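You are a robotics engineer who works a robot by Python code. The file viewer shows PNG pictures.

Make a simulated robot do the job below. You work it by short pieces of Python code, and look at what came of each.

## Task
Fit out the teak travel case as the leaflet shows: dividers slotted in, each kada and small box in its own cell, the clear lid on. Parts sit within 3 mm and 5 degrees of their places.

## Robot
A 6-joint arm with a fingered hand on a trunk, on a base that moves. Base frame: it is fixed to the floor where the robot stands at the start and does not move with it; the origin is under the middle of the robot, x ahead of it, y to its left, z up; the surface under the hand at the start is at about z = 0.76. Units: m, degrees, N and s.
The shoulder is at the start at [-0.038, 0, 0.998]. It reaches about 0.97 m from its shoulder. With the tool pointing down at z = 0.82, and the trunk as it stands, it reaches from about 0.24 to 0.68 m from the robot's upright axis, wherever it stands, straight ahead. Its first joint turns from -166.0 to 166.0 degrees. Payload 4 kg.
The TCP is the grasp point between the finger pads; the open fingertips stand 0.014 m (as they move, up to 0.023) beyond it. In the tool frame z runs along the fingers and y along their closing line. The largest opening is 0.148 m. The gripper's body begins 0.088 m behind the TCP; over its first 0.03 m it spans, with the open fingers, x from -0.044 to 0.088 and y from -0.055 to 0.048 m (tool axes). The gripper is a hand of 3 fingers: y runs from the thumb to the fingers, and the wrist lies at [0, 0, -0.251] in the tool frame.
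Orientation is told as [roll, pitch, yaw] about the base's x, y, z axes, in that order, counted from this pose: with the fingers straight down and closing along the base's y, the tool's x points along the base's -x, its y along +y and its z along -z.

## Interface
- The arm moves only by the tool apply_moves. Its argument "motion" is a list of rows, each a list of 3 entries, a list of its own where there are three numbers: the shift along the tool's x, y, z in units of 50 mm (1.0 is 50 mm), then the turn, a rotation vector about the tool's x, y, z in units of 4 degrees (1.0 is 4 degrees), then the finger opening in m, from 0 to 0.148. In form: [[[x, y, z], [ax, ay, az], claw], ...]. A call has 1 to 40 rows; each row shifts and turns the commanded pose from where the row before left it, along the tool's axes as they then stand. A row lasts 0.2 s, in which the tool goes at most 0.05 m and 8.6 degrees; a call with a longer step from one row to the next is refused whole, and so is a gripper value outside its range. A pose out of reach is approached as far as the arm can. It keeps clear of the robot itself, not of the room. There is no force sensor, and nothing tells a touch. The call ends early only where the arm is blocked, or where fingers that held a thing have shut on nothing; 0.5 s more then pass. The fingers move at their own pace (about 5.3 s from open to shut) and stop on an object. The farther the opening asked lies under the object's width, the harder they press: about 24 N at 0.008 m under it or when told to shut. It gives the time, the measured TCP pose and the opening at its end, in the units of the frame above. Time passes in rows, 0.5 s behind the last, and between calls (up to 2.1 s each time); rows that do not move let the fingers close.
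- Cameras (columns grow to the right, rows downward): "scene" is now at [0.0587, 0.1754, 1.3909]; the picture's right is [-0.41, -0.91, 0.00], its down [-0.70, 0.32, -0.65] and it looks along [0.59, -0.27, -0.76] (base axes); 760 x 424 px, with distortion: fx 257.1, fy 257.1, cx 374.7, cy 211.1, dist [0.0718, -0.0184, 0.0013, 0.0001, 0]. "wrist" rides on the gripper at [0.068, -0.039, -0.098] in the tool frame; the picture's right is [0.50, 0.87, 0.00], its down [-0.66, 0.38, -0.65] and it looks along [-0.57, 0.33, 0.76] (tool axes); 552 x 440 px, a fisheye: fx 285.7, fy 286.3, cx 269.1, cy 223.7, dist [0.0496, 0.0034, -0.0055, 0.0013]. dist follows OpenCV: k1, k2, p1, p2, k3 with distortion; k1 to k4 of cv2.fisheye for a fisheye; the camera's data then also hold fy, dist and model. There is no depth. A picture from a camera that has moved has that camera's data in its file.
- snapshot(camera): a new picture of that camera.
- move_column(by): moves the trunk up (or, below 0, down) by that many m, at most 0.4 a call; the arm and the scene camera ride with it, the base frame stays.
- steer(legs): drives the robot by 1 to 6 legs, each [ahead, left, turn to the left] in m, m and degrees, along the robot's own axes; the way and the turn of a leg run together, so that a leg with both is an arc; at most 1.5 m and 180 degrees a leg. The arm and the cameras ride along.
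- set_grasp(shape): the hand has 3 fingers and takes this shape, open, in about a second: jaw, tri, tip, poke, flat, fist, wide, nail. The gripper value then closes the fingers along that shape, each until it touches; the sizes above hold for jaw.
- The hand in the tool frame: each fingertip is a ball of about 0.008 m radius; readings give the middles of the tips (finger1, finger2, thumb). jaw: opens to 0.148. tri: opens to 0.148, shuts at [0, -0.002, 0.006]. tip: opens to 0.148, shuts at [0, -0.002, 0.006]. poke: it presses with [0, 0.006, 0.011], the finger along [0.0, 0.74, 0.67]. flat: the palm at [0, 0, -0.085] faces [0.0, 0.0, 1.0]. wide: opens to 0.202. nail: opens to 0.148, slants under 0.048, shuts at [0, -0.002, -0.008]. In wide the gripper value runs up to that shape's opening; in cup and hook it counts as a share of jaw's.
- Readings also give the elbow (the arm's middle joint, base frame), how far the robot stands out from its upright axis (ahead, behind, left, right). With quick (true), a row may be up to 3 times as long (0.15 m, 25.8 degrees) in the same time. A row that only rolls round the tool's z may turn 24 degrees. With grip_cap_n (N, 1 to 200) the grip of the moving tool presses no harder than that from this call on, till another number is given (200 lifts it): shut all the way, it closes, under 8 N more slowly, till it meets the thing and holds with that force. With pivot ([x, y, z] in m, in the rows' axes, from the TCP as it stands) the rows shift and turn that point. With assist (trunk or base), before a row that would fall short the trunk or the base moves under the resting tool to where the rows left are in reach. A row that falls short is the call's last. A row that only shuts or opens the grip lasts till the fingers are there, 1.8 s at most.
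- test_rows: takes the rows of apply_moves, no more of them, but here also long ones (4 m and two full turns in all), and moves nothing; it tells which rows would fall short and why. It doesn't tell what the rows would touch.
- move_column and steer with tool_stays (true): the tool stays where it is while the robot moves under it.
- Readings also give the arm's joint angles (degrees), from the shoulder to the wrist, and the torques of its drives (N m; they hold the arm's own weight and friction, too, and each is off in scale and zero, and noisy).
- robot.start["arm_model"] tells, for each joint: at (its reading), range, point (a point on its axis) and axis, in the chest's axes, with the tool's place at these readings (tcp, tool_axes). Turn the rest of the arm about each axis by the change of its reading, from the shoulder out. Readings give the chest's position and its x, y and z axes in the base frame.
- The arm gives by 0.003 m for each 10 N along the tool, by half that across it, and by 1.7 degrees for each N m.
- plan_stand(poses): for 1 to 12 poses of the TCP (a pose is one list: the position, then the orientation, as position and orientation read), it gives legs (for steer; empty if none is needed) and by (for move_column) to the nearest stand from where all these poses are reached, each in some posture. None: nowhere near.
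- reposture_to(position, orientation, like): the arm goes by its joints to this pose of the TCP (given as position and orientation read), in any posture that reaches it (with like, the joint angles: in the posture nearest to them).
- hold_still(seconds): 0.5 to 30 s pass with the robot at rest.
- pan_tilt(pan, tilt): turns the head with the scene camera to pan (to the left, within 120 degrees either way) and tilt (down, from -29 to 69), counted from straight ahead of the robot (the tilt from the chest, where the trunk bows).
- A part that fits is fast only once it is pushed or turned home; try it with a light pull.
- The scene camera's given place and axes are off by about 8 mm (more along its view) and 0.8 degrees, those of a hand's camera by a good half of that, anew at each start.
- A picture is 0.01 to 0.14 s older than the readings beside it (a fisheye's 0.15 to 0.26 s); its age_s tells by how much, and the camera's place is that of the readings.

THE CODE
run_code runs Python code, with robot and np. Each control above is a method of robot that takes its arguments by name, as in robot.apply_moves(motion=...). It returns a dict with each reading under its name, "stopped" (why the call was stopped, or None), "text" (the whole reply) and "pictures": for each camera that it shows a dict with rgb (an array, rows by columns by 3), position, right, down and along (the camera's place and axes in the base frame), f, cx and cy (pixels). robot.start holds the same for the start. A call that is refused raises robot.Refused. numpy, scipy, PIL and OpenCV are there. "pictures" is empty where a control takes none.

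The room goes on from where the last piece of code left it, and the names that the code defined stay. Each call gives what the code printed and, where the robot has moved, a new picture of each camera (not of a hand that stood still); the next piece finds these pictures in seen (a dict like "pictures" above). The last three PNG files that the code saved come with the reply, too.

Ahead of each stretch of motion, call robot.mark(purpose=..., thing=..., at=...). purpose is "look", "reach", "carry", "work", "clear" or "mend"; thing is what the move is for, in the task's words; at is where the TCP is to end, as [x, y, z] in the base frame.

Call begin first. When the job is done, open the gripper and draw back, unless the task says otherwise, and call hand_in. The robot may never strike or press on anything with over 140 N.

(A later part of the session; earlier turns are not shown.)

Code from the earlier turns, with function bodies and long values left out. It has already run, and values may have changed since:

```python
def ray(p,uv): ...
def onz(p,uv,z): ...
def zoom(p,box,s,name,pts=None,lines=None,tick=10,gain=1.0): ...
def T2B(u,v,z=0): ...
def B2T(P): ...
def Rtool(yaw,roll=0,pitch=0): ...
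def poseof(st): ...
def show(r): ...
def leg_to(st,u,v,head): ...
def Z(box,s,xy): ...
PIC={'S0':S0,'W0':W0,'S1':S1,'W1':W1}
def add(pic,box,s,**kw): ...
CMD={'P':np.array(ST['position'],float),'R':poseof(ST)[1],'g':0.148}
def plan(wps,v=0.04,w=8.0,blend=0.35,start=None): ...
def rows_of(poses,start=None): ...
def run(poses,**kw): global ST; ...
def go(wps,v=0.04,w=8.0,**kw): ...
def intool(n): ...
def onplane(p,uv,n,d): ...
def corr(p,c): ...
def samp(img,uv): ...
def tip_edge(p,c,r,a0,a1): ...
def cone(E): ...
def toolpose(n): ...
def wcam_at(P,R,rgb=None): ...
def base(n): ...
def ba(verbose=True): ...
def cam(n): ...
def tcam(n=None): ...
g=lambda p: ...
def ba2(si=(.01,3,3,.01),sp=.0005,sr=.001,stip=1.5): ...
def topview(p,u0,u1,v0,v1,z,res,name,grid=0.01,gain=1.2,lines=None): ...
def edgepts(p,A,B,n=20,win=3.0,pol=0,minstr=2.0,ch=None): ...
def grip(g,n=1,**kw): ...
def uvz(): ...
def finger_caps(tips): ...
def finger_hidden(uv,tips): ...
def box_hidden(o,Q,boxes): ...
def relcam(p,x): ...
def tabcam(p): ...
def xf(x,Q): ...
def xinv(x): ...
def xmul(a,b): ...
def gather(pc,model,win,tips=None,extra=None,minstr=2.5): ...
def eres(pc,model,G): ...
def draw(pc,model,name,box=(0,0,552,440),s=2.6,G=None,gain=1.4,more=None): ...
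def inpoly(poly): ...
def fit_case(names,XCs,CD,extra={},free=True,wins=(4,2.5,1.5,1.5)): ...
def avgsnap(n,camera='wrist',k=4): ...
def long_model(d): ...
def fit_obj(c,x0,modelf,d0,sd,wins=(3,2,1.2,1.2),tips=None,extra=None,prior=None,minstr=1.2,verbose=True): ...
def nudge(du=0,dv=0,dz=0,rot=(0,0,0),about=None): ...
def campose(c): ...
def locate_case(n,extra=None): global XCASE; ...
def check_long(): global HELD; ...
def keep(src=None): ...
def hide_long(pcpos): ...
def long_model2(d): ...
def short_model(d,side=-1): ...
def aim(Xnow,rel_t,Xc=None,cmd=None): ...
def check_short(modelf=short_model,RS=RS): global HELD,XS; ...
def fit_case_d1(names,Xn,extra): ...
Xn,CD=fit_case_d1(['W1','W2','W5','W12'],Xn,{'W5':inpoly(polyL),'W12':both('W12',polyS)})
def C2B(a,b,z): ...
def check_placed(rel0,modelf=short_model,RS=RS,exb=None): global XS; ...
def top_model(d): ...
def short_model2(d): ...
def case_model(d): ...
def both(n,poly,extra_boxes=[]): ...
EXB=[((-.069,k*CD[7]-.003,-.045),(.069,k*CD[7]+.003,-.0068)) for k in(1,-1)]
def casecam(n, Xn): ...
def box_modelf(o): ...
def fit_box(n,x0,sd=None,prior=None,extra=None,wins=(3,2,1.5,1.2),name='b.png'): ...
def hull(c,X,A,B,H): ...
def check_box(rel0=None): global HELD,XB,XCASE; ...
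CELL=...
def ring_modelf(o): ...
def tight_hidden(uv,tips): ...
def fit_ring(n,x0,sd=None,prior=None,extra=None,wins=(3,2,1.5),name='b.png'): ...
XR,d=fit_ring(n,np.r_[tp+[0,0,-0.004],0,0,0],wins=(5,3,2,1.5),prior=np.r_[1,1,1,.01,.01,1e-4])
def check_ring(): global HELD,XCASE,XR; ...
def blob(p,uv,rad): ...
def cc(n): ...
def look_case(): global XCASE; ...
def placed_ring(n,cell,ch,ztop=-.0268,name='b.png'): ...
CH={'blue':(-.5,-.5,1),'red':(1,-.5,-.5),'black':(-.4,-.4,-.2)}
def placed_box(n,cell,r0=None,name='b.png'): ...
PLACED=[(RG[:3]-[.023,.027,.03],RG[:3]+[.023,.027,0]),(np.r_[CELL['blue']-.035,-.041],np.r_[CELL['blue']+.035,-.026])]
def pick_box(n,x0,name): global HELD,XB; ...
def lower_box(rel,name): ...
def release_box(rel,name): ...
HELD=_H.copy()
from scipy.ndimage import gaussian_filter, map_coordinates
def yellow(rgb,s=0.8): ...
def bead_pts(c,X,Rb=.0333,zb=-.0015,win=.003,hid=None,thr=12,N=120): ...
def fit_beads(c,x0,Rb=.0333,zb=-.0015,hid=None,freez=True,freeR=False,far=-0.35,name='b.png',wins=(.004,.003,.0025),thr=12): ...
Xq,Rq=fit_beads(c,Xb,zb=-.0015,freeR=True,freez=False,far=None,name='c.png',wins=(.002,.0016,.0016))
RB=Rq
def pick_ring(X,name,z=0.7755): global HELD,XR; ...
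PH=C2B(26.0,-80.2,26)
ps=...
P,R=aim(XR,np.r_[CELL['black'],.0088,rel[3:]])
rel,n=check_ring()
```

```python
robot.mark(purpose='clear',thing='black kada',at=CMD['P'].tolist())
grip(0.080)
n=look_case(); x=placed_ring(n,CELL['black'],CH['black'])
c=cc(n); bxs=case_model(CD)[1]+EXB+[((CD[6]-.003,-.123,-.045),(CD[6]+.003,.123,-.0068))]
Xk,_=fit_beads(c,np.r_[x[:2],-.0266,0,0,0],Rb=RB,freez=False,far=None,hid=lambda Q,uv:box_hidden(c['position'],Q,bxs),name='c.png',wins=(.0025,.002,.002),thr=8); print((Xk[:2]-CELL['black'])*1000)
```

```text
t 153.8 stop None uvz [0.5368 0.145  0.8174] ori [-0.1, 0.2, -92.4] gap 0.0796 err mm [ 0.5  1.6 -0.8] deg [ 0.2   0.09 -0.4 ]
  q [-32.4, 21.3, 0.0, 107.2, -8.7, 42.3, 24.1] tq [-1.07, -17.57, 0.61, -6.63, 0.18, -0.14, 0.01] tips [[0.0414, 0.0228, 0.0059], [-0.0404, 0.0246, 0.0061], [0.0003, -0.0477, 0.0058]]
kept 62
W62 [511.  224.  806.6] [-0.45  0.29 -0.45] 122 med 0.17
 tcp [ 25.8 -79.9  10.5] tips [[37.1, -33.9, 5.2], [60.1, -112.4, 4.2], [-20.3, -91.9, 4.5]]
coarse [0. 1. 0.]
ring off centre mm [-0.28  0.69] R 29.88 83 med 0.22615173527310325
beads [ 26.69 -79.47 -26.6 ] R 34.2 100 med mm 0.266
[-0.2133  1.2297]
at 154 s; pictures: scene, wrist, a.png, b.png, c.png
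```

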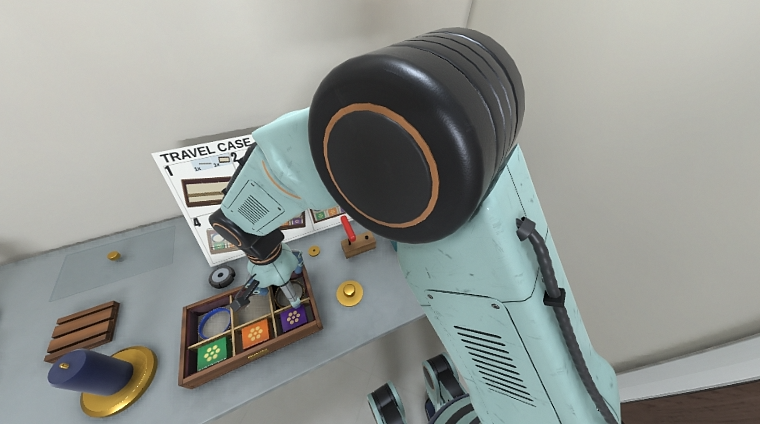

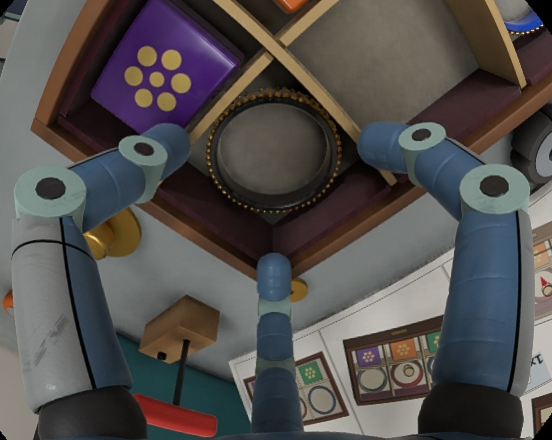

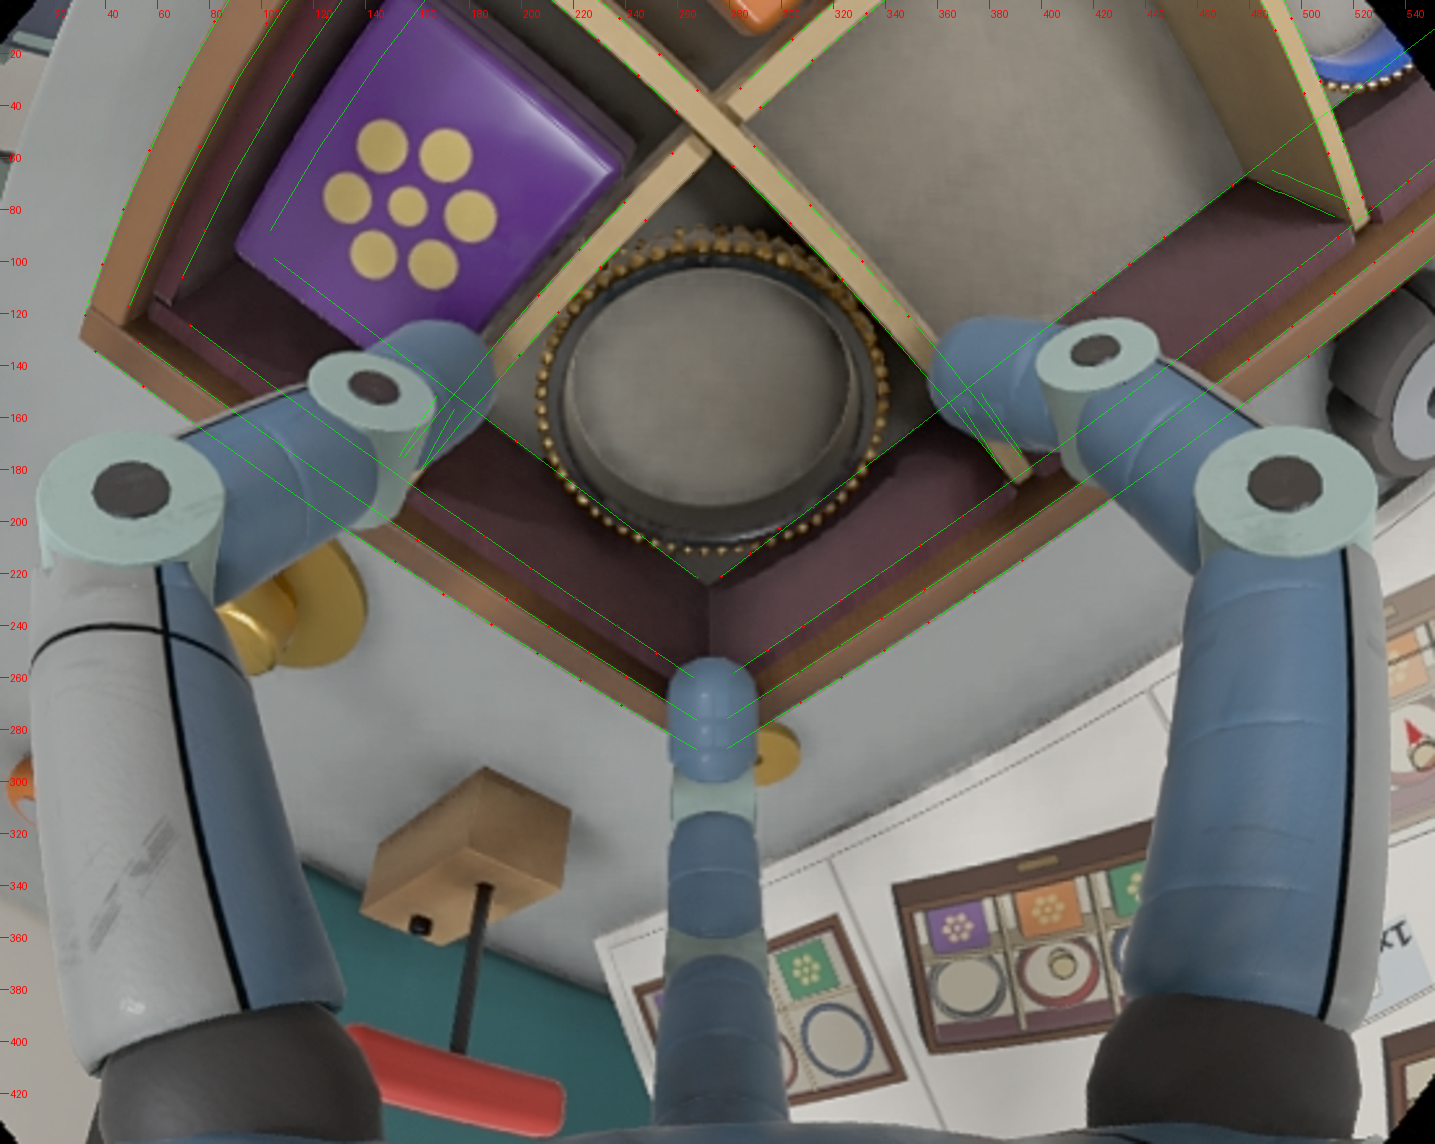

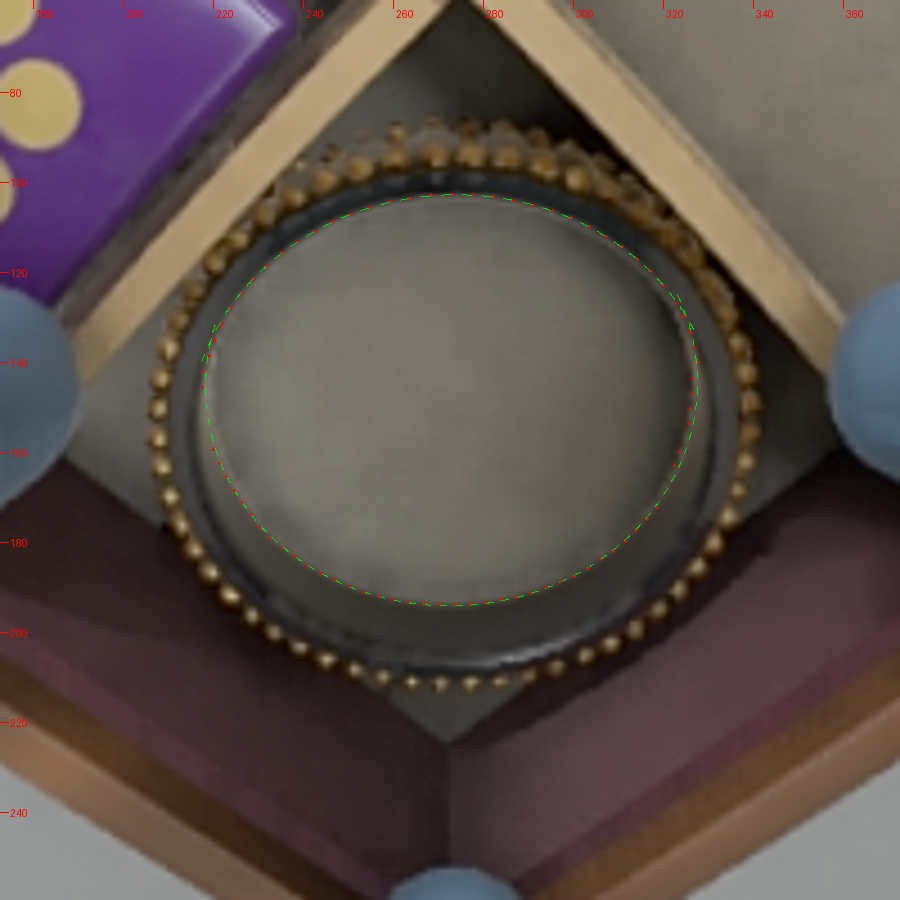

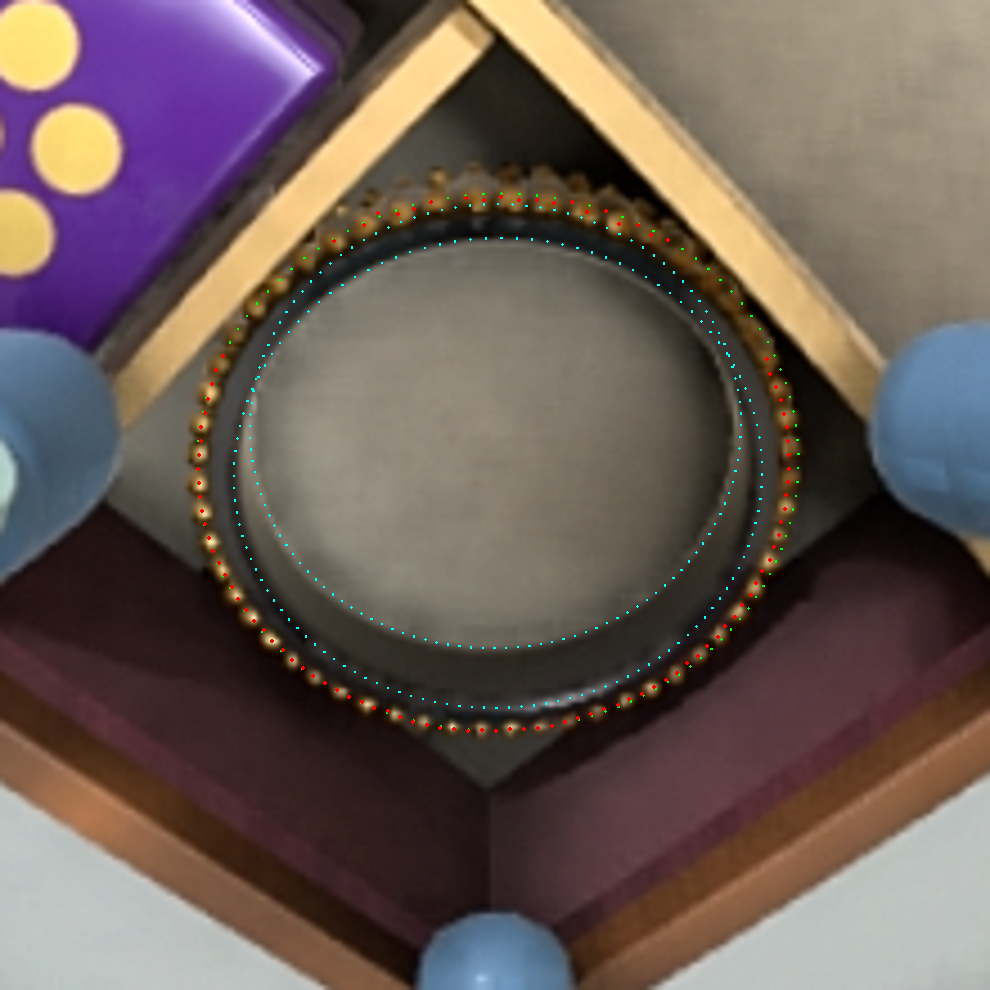

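```python
PLACED.append((np.r_[x[:2]-.035,-.041],np.r_[x[:2]+.035,-.026]))
for k in ('W58','W59'):
    Xr,_=fit_ring(k,np.r_[0.647,-0.455,0.772,0,0,0],wins=(3,2,1.5),prior=np.r_[1,1,.001,.001,.001,1e-4],name='c.png')
zoom(PIC['S58'],(340,0,580,300),4,'a.png')
zoom(PIC['W58'],(0,200,552,440),2.7,'b.png',gain=1.5)
```

```text
pose [ 649.88 -456.73  770.77] [-0.7  -0.43  0.  ] sd [0.95 0.73 0.51] [0.16 0.15 0.01] dims [29.8 32.  14.2] 97 med 0.14
pose [ 648.09 -453.98  772.71] [-4.33 -1.91  0.  ] sd [1.99 1.63 0.92] [0.46 0.33 0.01] dims [29.8 32.  14.2] 60 med 0.24
at 154 s; pictures: c.png, a.png, b.png
```

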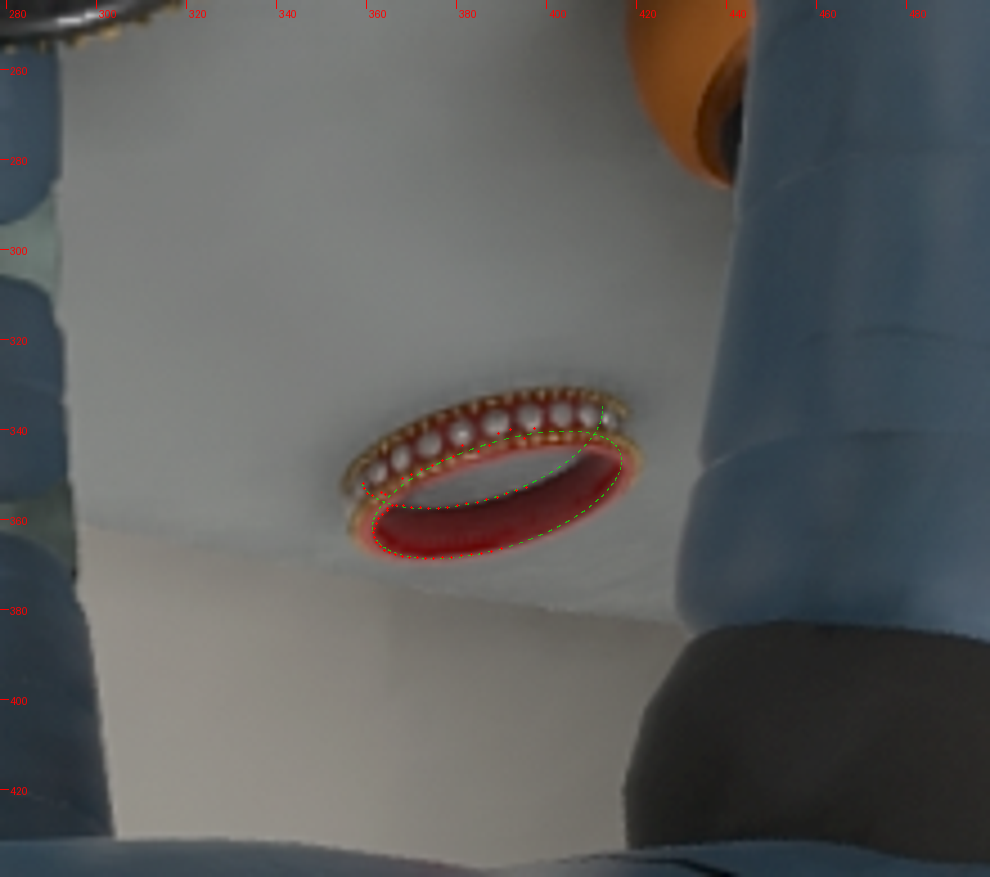

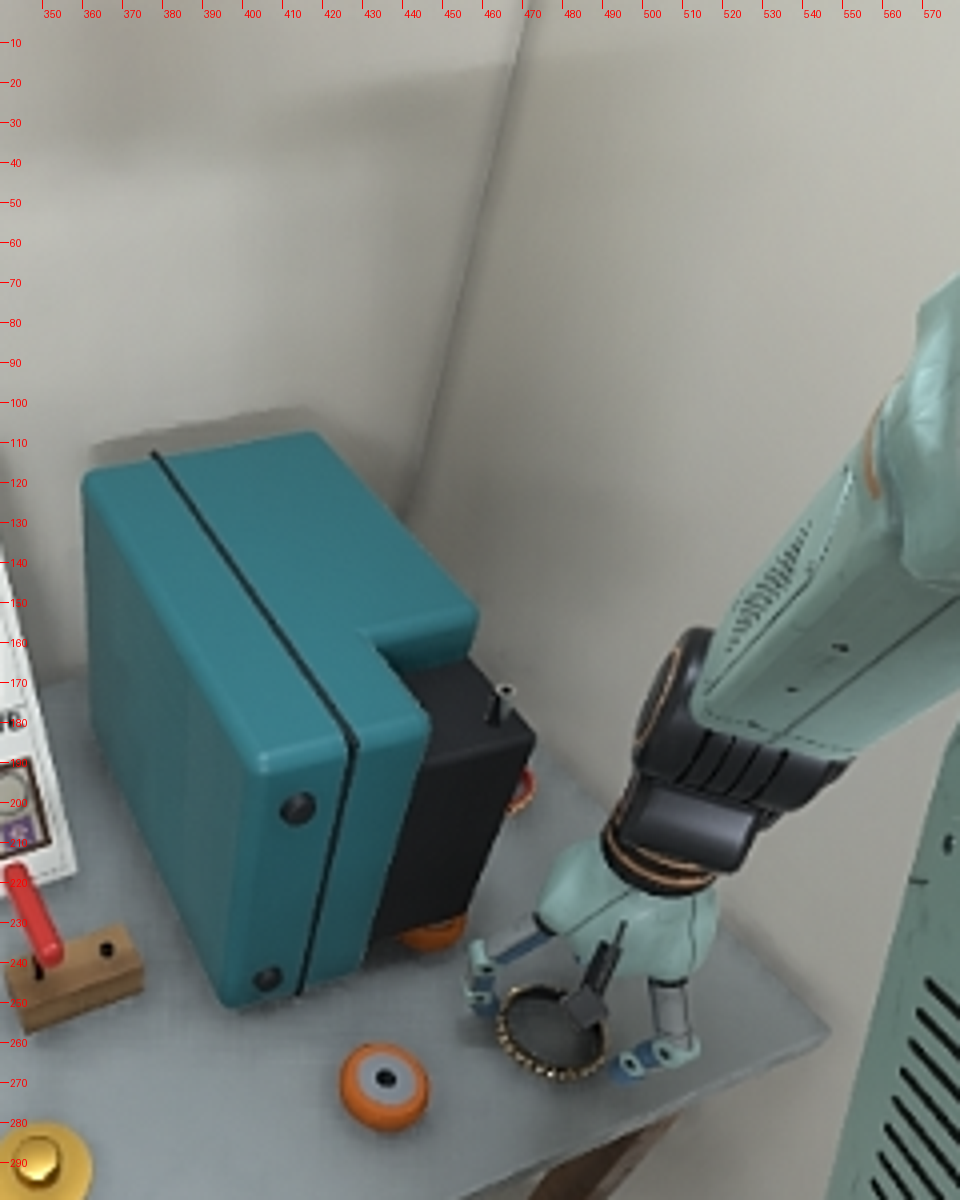

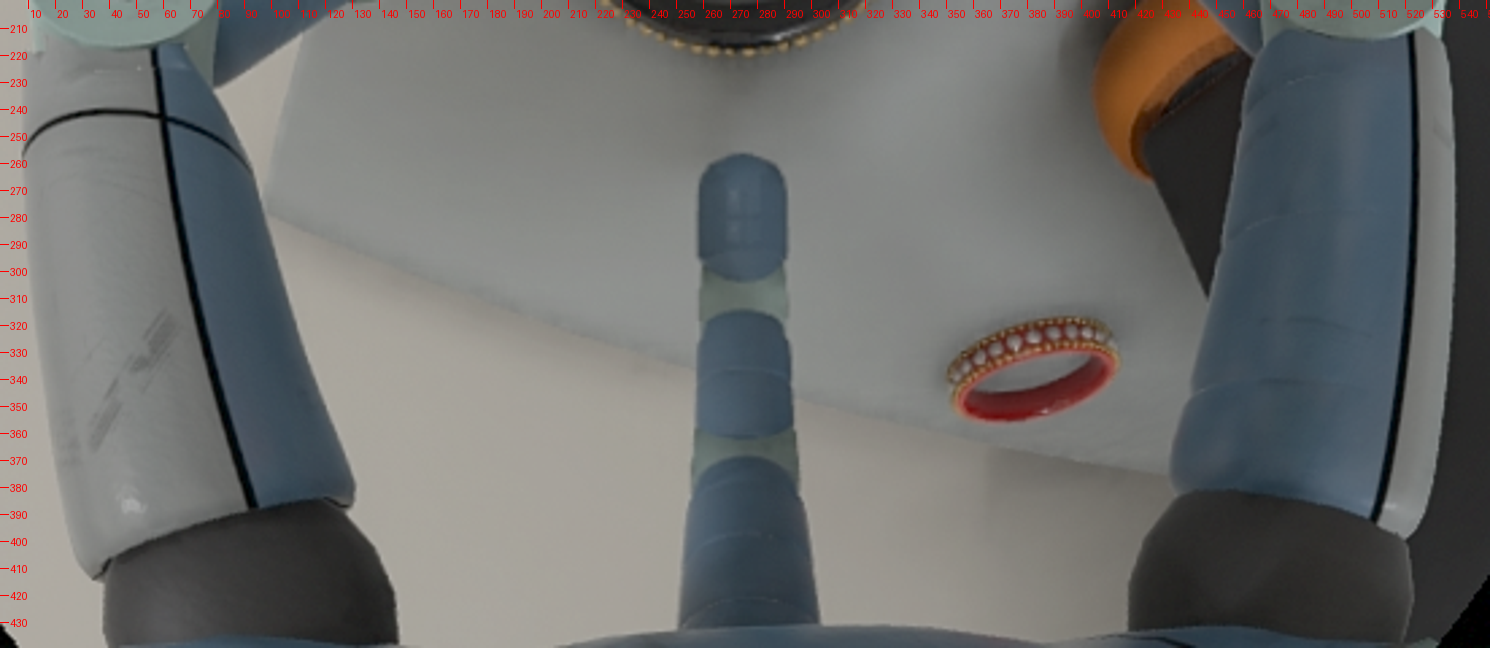

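```python
def darkline(k,p0,p1,w=6):
    im=gaussian_filter(PIC[k]['rgb'].astype(float).mean(2),1.0); out=[]
    for y in range(int(p0[1]),int(p1[1]),3):
        x=p0[0]+(p1[0]-p0[0])*(y-p0[1])/(p1[1]-p0[1]); xs=np.arange(x-w,x+w,.1); v=map_coordinates(im,[y+0*xs,xs],order=3); out.append((xs[v.argmin()],y))
    return np.array(out)
A=[];b=[]
for k,p0,p1 in(('S58',(471,3),(443,120)),('S46',(564,3),(530,72))):
    c=tabcam(cam(k)); r=ray(c,darkline(k,p0,p1)); an=np.arctan2(r[:,1],r[:,0]); print(k,c['position'],np.degrees(an[::4]).round(2)); a=np.median(an); nn=np.array([-np.sin(a),np.cos(a)]); A.append(nn); b.append(nn@c['position'][:2])
print('corner',np.linalg.solve(A,b))
c=tabcam(cam('S58')); print('table end',onz(c,np.array([[547,256.5],[520,230],[492,204],[476,188]]),0.7575))
c=tabcam(cam('W58')); print('table end',onz(c,np.array([[99,278],[180,313],[250,336],[320,355],[420,373]]),0.757))
zoom(PIC['S46'],(440,60,660,260),5,'a.png'); zoom(PIC['S57'],(420,240,600,424),5,'b.png');zoom(PIC['S62'],(560,280,760,424),5,'c.png')
```

```text
S58 [0.2157 0.0679 1.3883] [-40.59 -40.63 -40.55 -40.59 -40.56 -40.58 -40.57 -40.61 -40.66 -40.7 ]
S46 [0.2171 0.465  1.3883] [-54.64 -54.65 -54.66 -54.68 -54.69 -54.7 ]
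corner [ 0.9372 -0.5504]
table end [[ 0.3663 -0.5249  0.7575]
 [ 0.464  -0.5261  0.7575]
 [ 0.5806 -0.5226  0.7575]
 [ 0.6622 -0.5235  0.7575]]
table end [[ 0.3672 -0.5262  0.757 ]
 [ 0.4497 -0.5312  0.757 ]
 [ 0.5277 -0.5316  0.757 ]
 [ 0.6253 -0.5328  0.757 ]
 [ 0.8462 -0.5289  0.757 ]]
at 154 s; pictures: a.png, b.png, c.png
```

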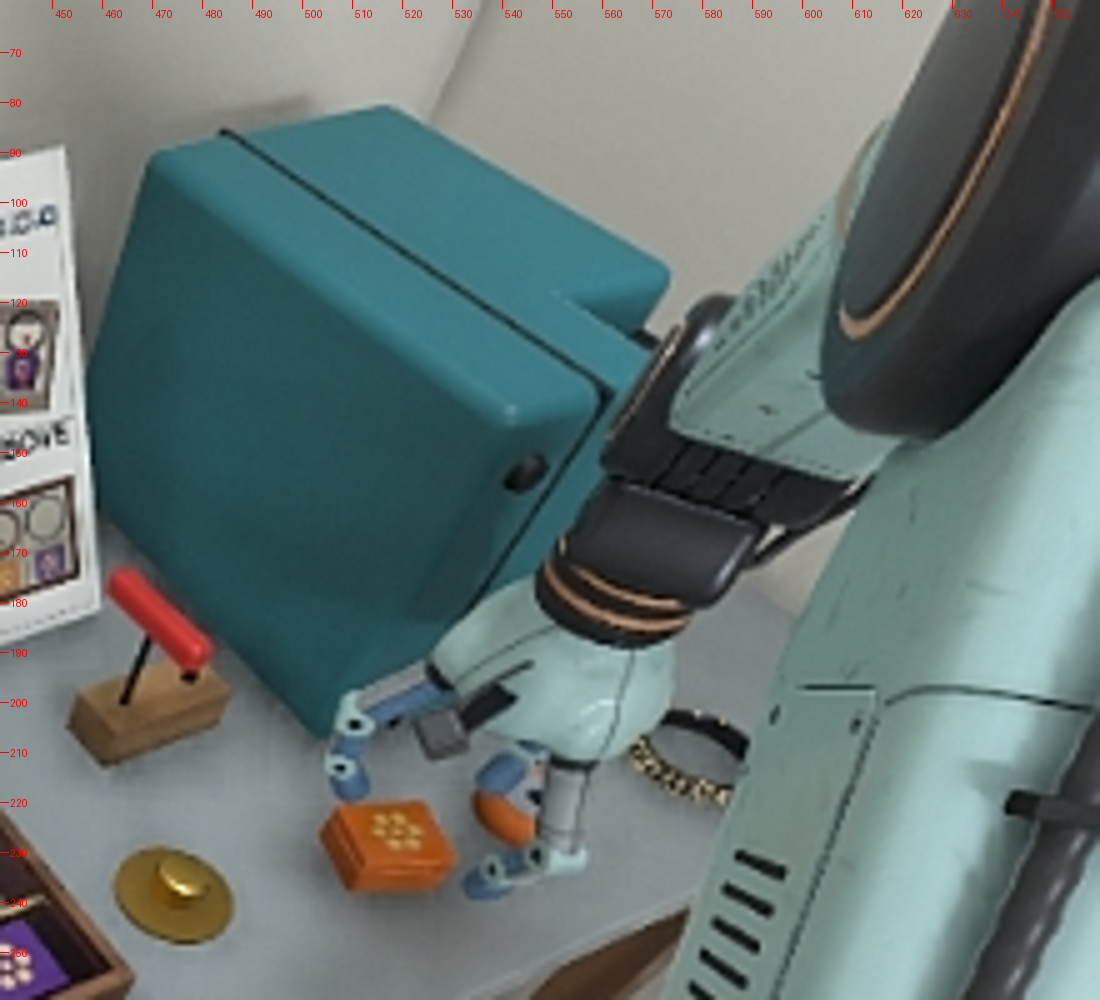

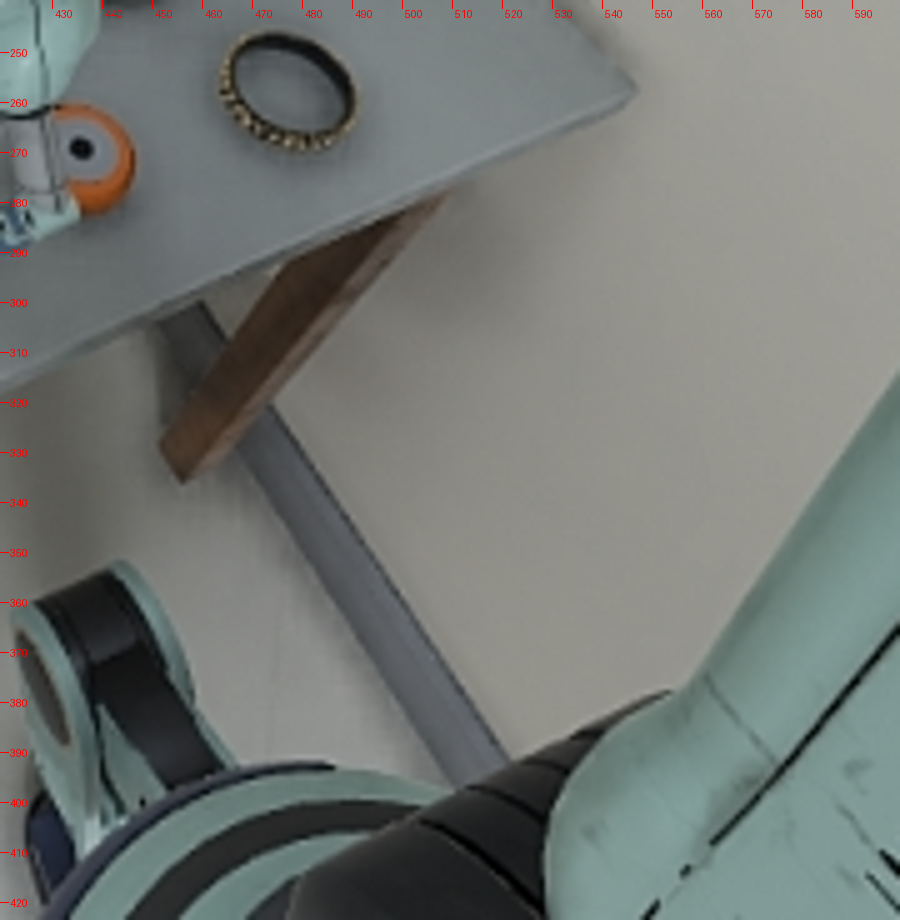

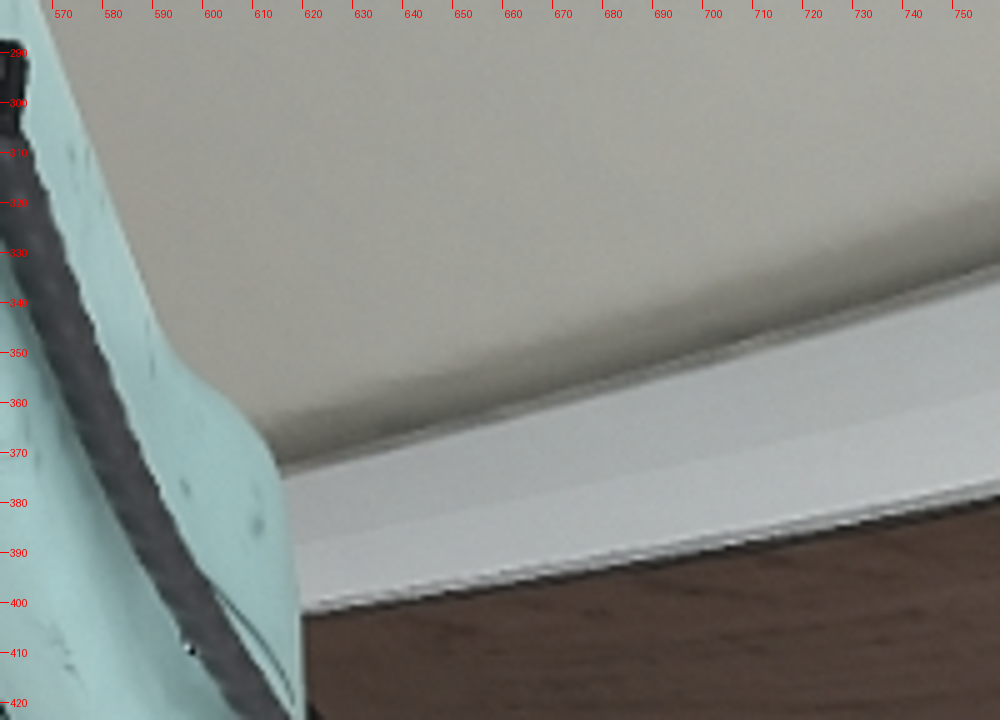

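```python
c=tabcam(cam('S57')); print('skirting',onz(c,np.array([[508,393],[452,305]]),0.0))
def hand_pts(P,R):
    pts=[(np.array([r*np.sin(a),r*np.cos(a),z]),s) for a in np.radians([60,-60,180]) for r,z,s in((.05,.006,.010),(.07,-.03,.013),(.045,-.09,.015))]+[(np.array([.068,-.039,-.098]),.024),(np.array([0,0,-.13]),.05),(np.array([0,0,-.2]),.05),(np.array([0,0,-.25]),.055)]
    return [(B2T(P+R@p),s) for p,s in pts]
OBS={'suit':((.522,-.345,.75),(.86,-.14,1.01)),'wall':((0,-.7,0),(1,-.545,2)),'T':((.56,-.10,.75),(.64,-.02,.91))}
def clear(ps):
    return {k:round(min(np.linalg.norm(np.maximum(0,np.maximum(np.array(lo)-q,q-np.array(hi))))-s for P,R,g in ps for q,s in hand_pts(P,R)),3) for k,(lo,hi) in OBS.items()}
robot.mark(purpose='reach',thing='red kada',at=T2B(0.649,-0.456,0.7755).tolist())
ps=plan([(CMD['P']+[0,0,.033],None,0.080,0.018),(T2B(0.428,-0.03,0.852),Rtool(-92),0.084,0.045),(T2B(0.425,-0.39,0.845),Rtool(-87),0.084,0.045),(T2B(0.46,-0.447,0.84),Rtool(-85),0.084,0.04),(T2B(0.505,-0.455,0.835),Rtool(-85),0.084,0.025)])
print(len(ps),clear(ps),robot.test_rows(motion=rows_of(ps))['text'])
ps2=plan([(T2B(0.649,-0.456,0.82),None,None),(T2B(0.649,-0.456,0.775),None,None)],start=dict(P=ps[-1][0],R=ps[-1][1],g=.084)); print(clear(ps2),robot.test_rows(motion=rows_of(ps+ps2))['text'])
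assert min(clear(ps).values())>.015
run(ps)
n='W'+keep(); avgsnap(n); zoom(PIC[n],(0,0,552,440),2.4,'a.png',gain=1.4)
```

```text
skirting [[ 0.1205 -0.533   0.    ]
 [ 0.5253 -0.5372  0.    ]]
20 {'suit': np.float64(0.028), 'wall': np.float64(0.034), 'T': np.float64(0.028)} every row is in reach
fingertips at the last pose, as now bent (base frame): [[0.37, -0.539, 0.829], [0.378, -0.621, 0.83], [0.302, -0.586, 0.83]]
{'suit': np.float64(0.028), 'wall': np.float64(0.033), 'T': np.float64(0.273)} every row is in reach
fingertips at the last pose, as now bent (base frame): [[0.507, -0.583, 0.769], [0.515, -0.664, 0.77], [0.44, -0.63, 0.77]]
t 158.2 stop None uvz [ 0.5034 -0.4551  0.8345] ori [-0.2, 0.0, -85.1] gap 0.0833 err mm [-1.6 -0.1 -0.5] deg [-0.02  0.2  -0.1 ]
  q [44.6, 24.6, 0.0, 100.1, 10.7, 47.7, -72.9] tq [3.55, -18.96, 0.71, -6.72, 0.22, -0.24, -0.06] tips [[0.0431, 0.025, 0.0059], [-0.0427, 0.0251, 0.0064], [-0.0004, -0.0502, 0.0057]]
kept 63
at 158 s; pictures: scene, wrist, a.png
```

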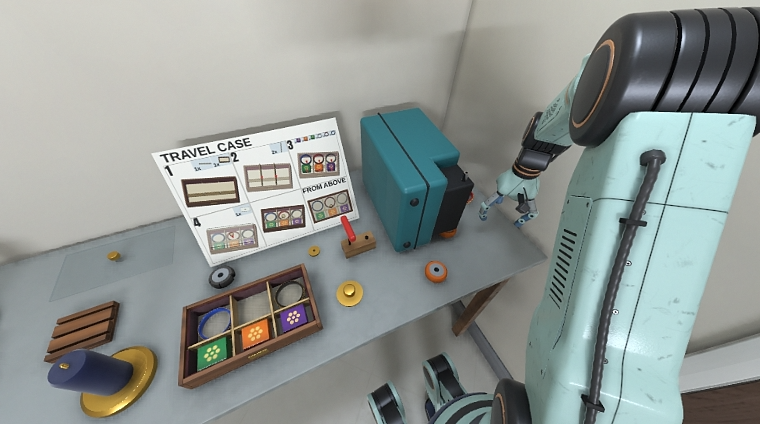

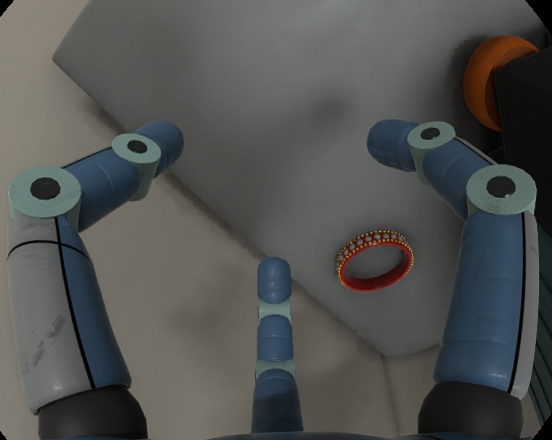

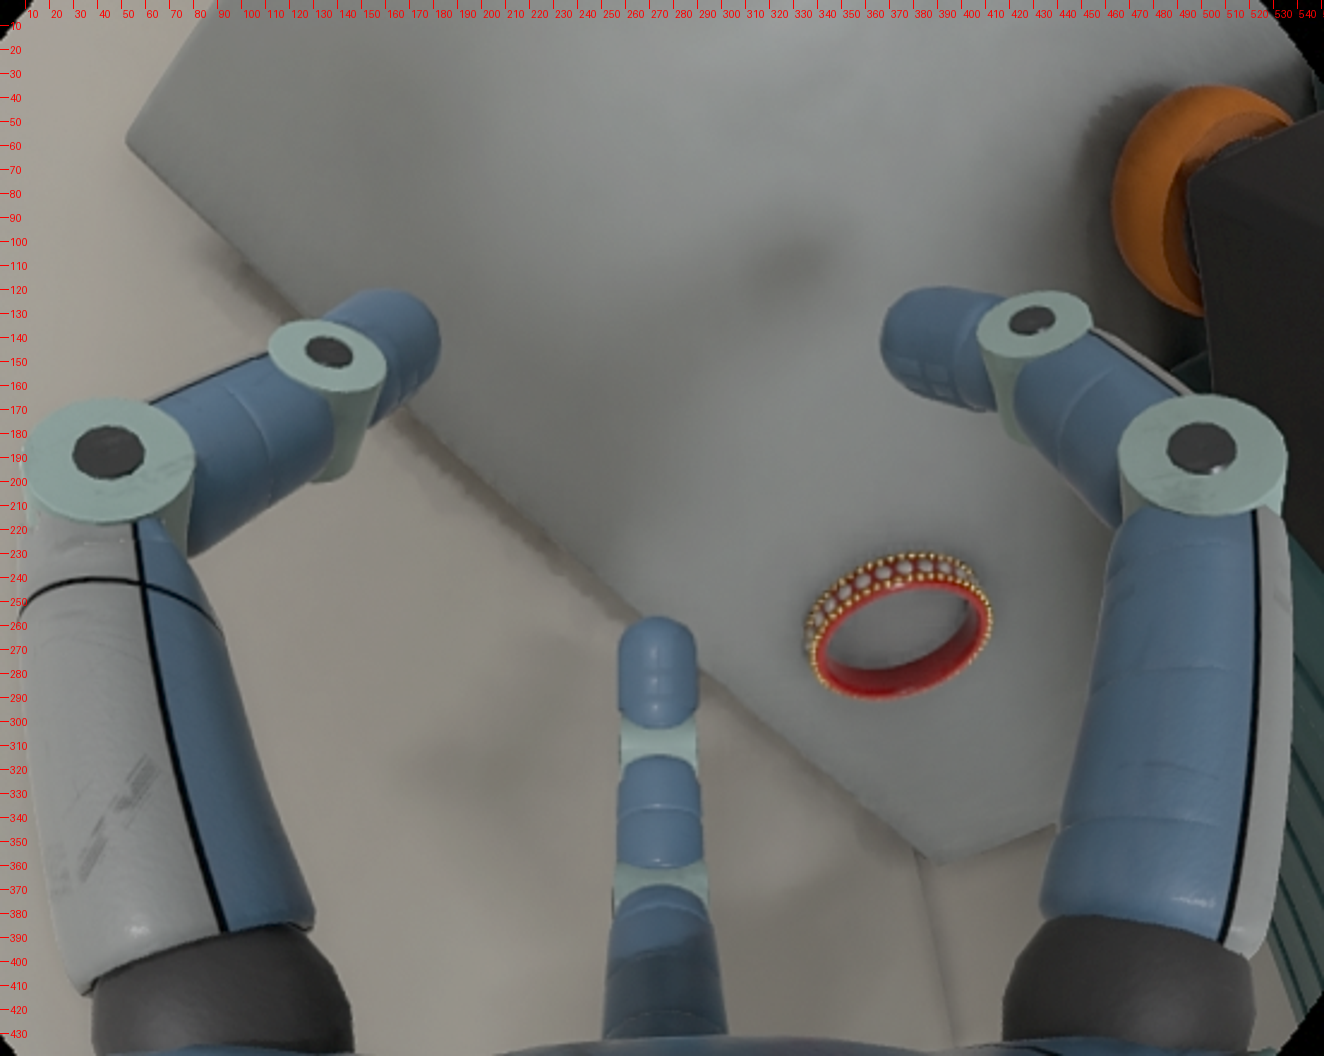

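```python
Xr,_=fit_ring(n,np.r_[0.651,-0.456,0.771,0,0,0],wins=(4,3,2,1.5),prior=np.r_[1,1,.001,.001,.001,1e-4],name='c.png')
assert np.hypot(Xr[0]-.649,Xr[1]+.456)<.008
go([(T2B(0.635,-0.455,0.822),None,None,0.035),(T2B(0.648,-0.455,0.809),None,None,0.014),(T2B(0.648,-0.455,0.804),None,None,0.005)])
n='W'+keep(); avgsnap(n)
Xr,_=fit_ring(n,np.r_[0.649,-0.456,0.771,0,0,0],wins=(6,4,3,2,1.5),prior=np.r_[1,1,.002,.002,.002,1e-4])
```

```text
pose [ 633.91 -451.83  783.22] [-0.34 -0.83 -0.  ] sd [0.36 0.1  0.3 ] [0.16 0.2  0.01] dims [29.8 32.  14.2] 107 med 0.27
Traceback (most recent call last):
  File "code104", line 2, in <module>
    assert np.hypot(Xr[0]-.649,Xr[1]+.456)<.008
           ^^^^^^^^^^^^^^^^^^^^^^^^^^^^^^^^^^^^
AssertionError
at 158 s; pictures: c.png
```

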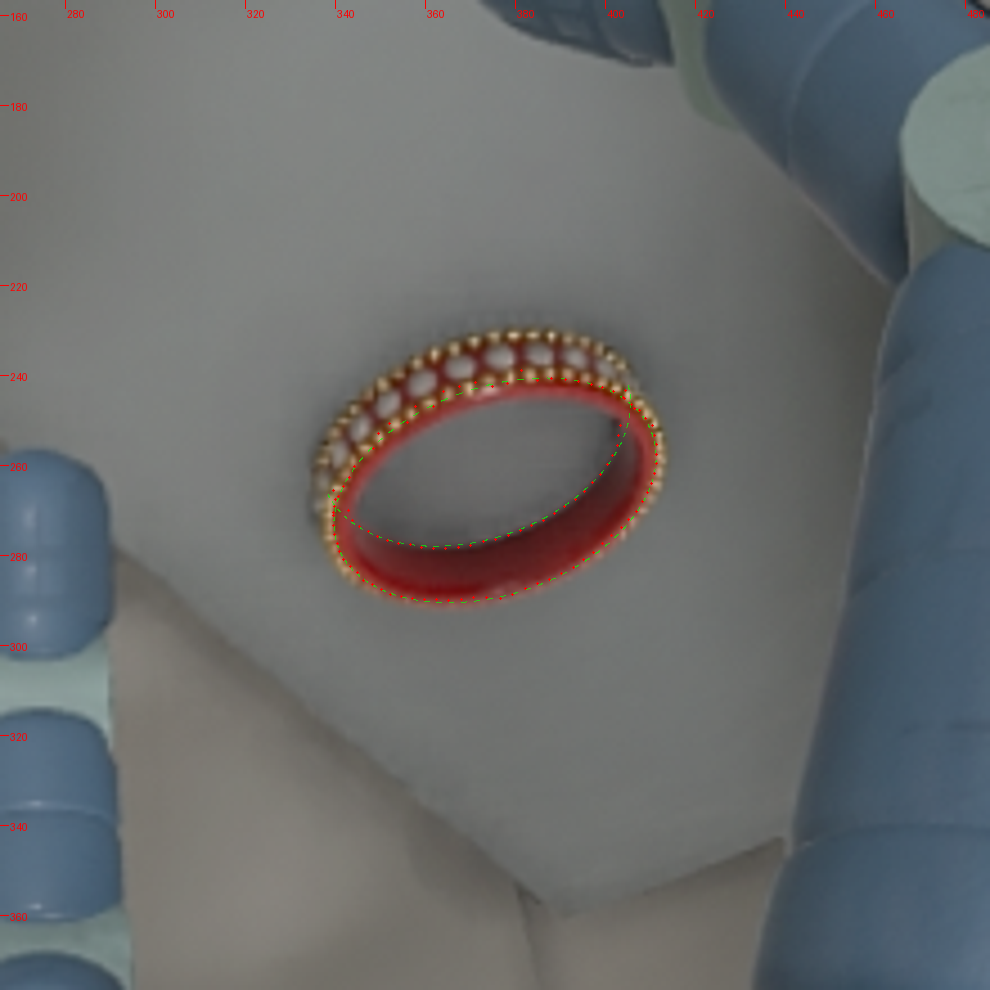

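```python
go([(T2B(0.635,-0.455,0.822),None,None,0.035),(T2B(0.648,-0.455,0.809),None,None,0.014),(T2B(0.648,-0.455,0.804),None,None,0.005)])
n='W'+keep(); avgsnap(n)
Xr,_=fit_beads(tabcam(cam(n)),np.r_[0.649,-0.456,0.771,0,0,0],Rb=.0339,far=None,name='a.png',wins=(.005,.003,.002,.002),thr=8)
Xr,_=fit_ring(n,Xr,wins=(3,2,1.5),prior=np.r_[1,1,.002,.002,.002,1e-4])
```

```text
t 160.3 stop None uvz [ 0.6469 -0.4557  0.8048] ori [-0.1, -0.1, -85.1] gap 0.0833 err mm [-1.1 -0.7  0.8] deg [-0.11  0.09 -0.1 ]
  q [35.0, 41.4, 0.0, 71.0, 7.6, 58.3, -60.0] tq [2.99, -24.2, 0.5, -7.17, 0.11, -0.21, -0.03] tips [[0.0431, 0.025, 0.0059], [-0.0427, 0.0251, 0.0064], [-0.0004, -0.0502, 0.0057]]
kept 64
beads [ 648.72 -455.36  772.7 ] R 33.9 119 med mm 0.18
pose [ 648.73 -455.28  772.86] [ 0.05 -0.97  0.  ] sd [0.06 0.05 0.15] [0.1  0.17 0.01] dims [29.8 32.  14.2] 108 med 0.28
at 160 s; pictures: scene, wrist, a.png, b.png
```

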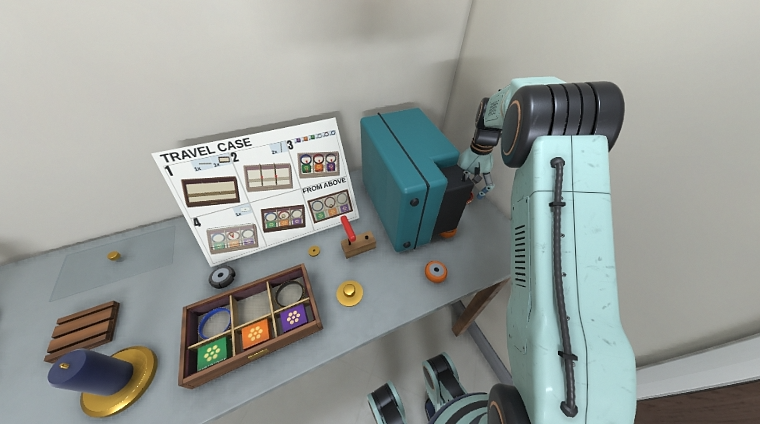

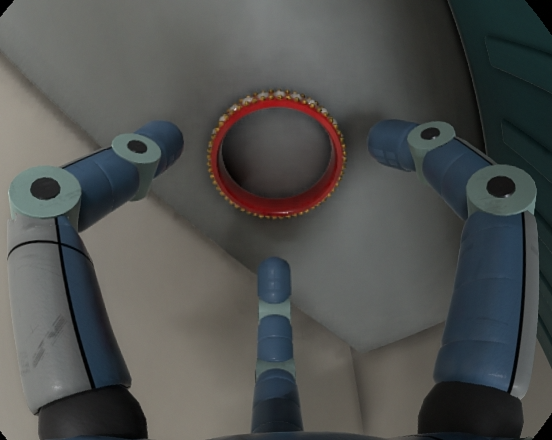

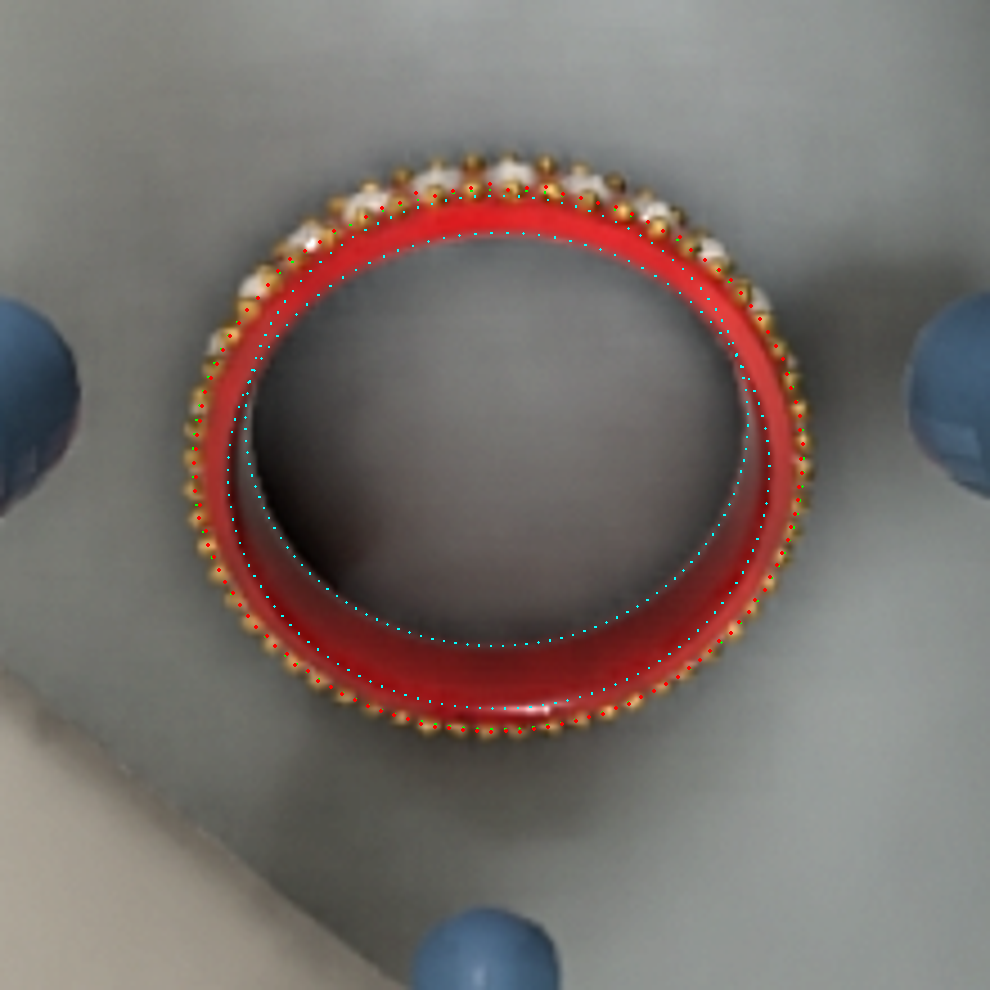

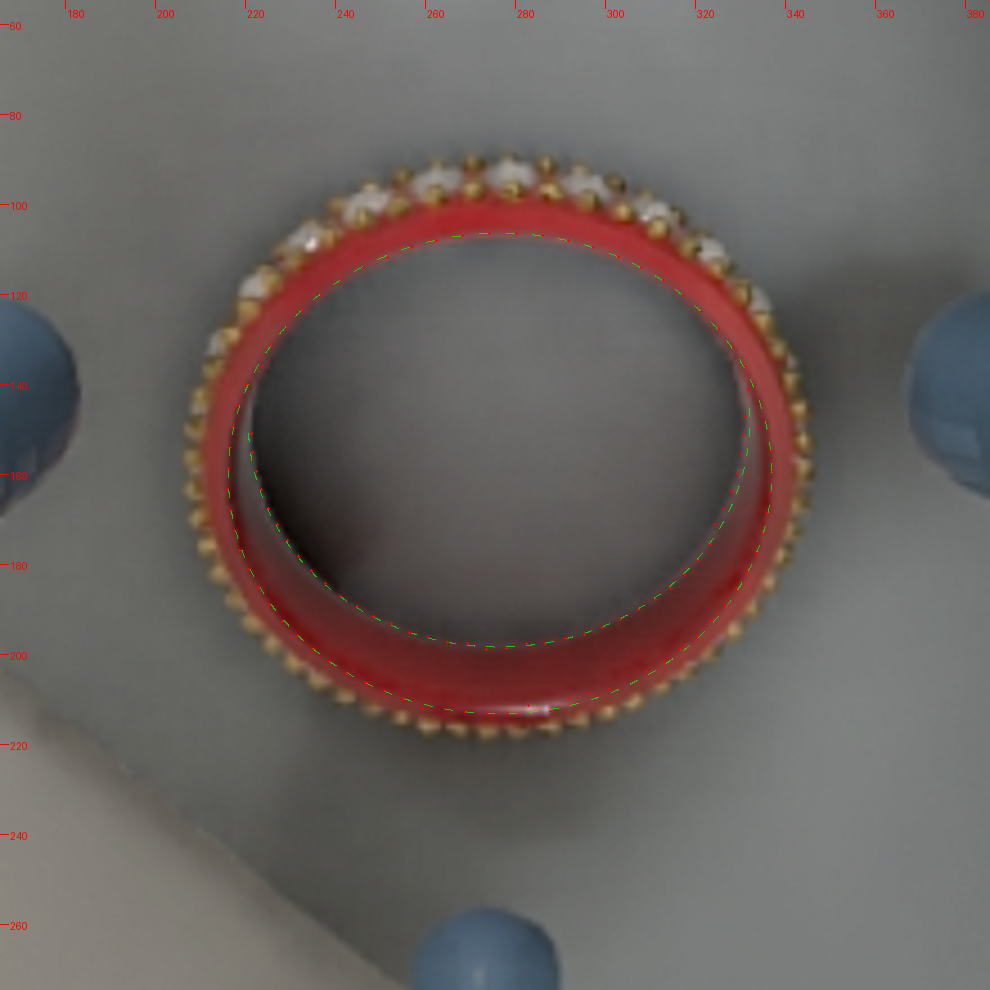

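```python
n=pick_ring(np.r_[0.6492,-0.4552],'red',z=0.7762)
```

```text
t 162.4 stop None uvz [ 0.6494 -0.4545  0.776 ] ori [-0.1, -0.1, -85.1] gap 0.0652 err mm [ 1.2  0.2 -0.2] deg [-0.11  0.09 -0.1 ]
  q [34.6, 43.7, 0.0, 71.4, 7.8, 55.6, -60.0] tq [2.78, -24.07, 0.42, -7.66, 0.18, -0.12, 0.01] tips [[0.0353, 0.0192, 0.0048], [-0.034, 0.0196, 0.0049], [-0.0001, -0.04, 0.0054]]
t 163.6 stop None uvz [ 0.6488 -0.454   0.7908] ori [-0.1, -0.1, -85.1] gap 0.0651 err mm [0.7 0.6 0.6] deg [-0.11  0.09 -0.1 ]
  q [34.8, 42.5, 0.0, 71.4, 7.7, 56.9, -59.9] tq [3.2, -24.37, 0.46, -7.32, 0.19, -0.2, -0.01] tips [[0.0353, 0.0192, 0.0048], [-0.0348, 0.0188, 0.0053], [-0.0001, -0.04, 0.0054]]
kept 65
pose [ 650.25 -454.16  786.25] [-0.05 -1.42  0.  ] sd [0.07 0.05 0.14] [0.13 0.11 0.01] dims [29.8 32.  14.2] 94 med 0.19
in tool [-0.5389  1.2102  4.7034]
at 164 s; pictures: scene, wrist, b.png
```

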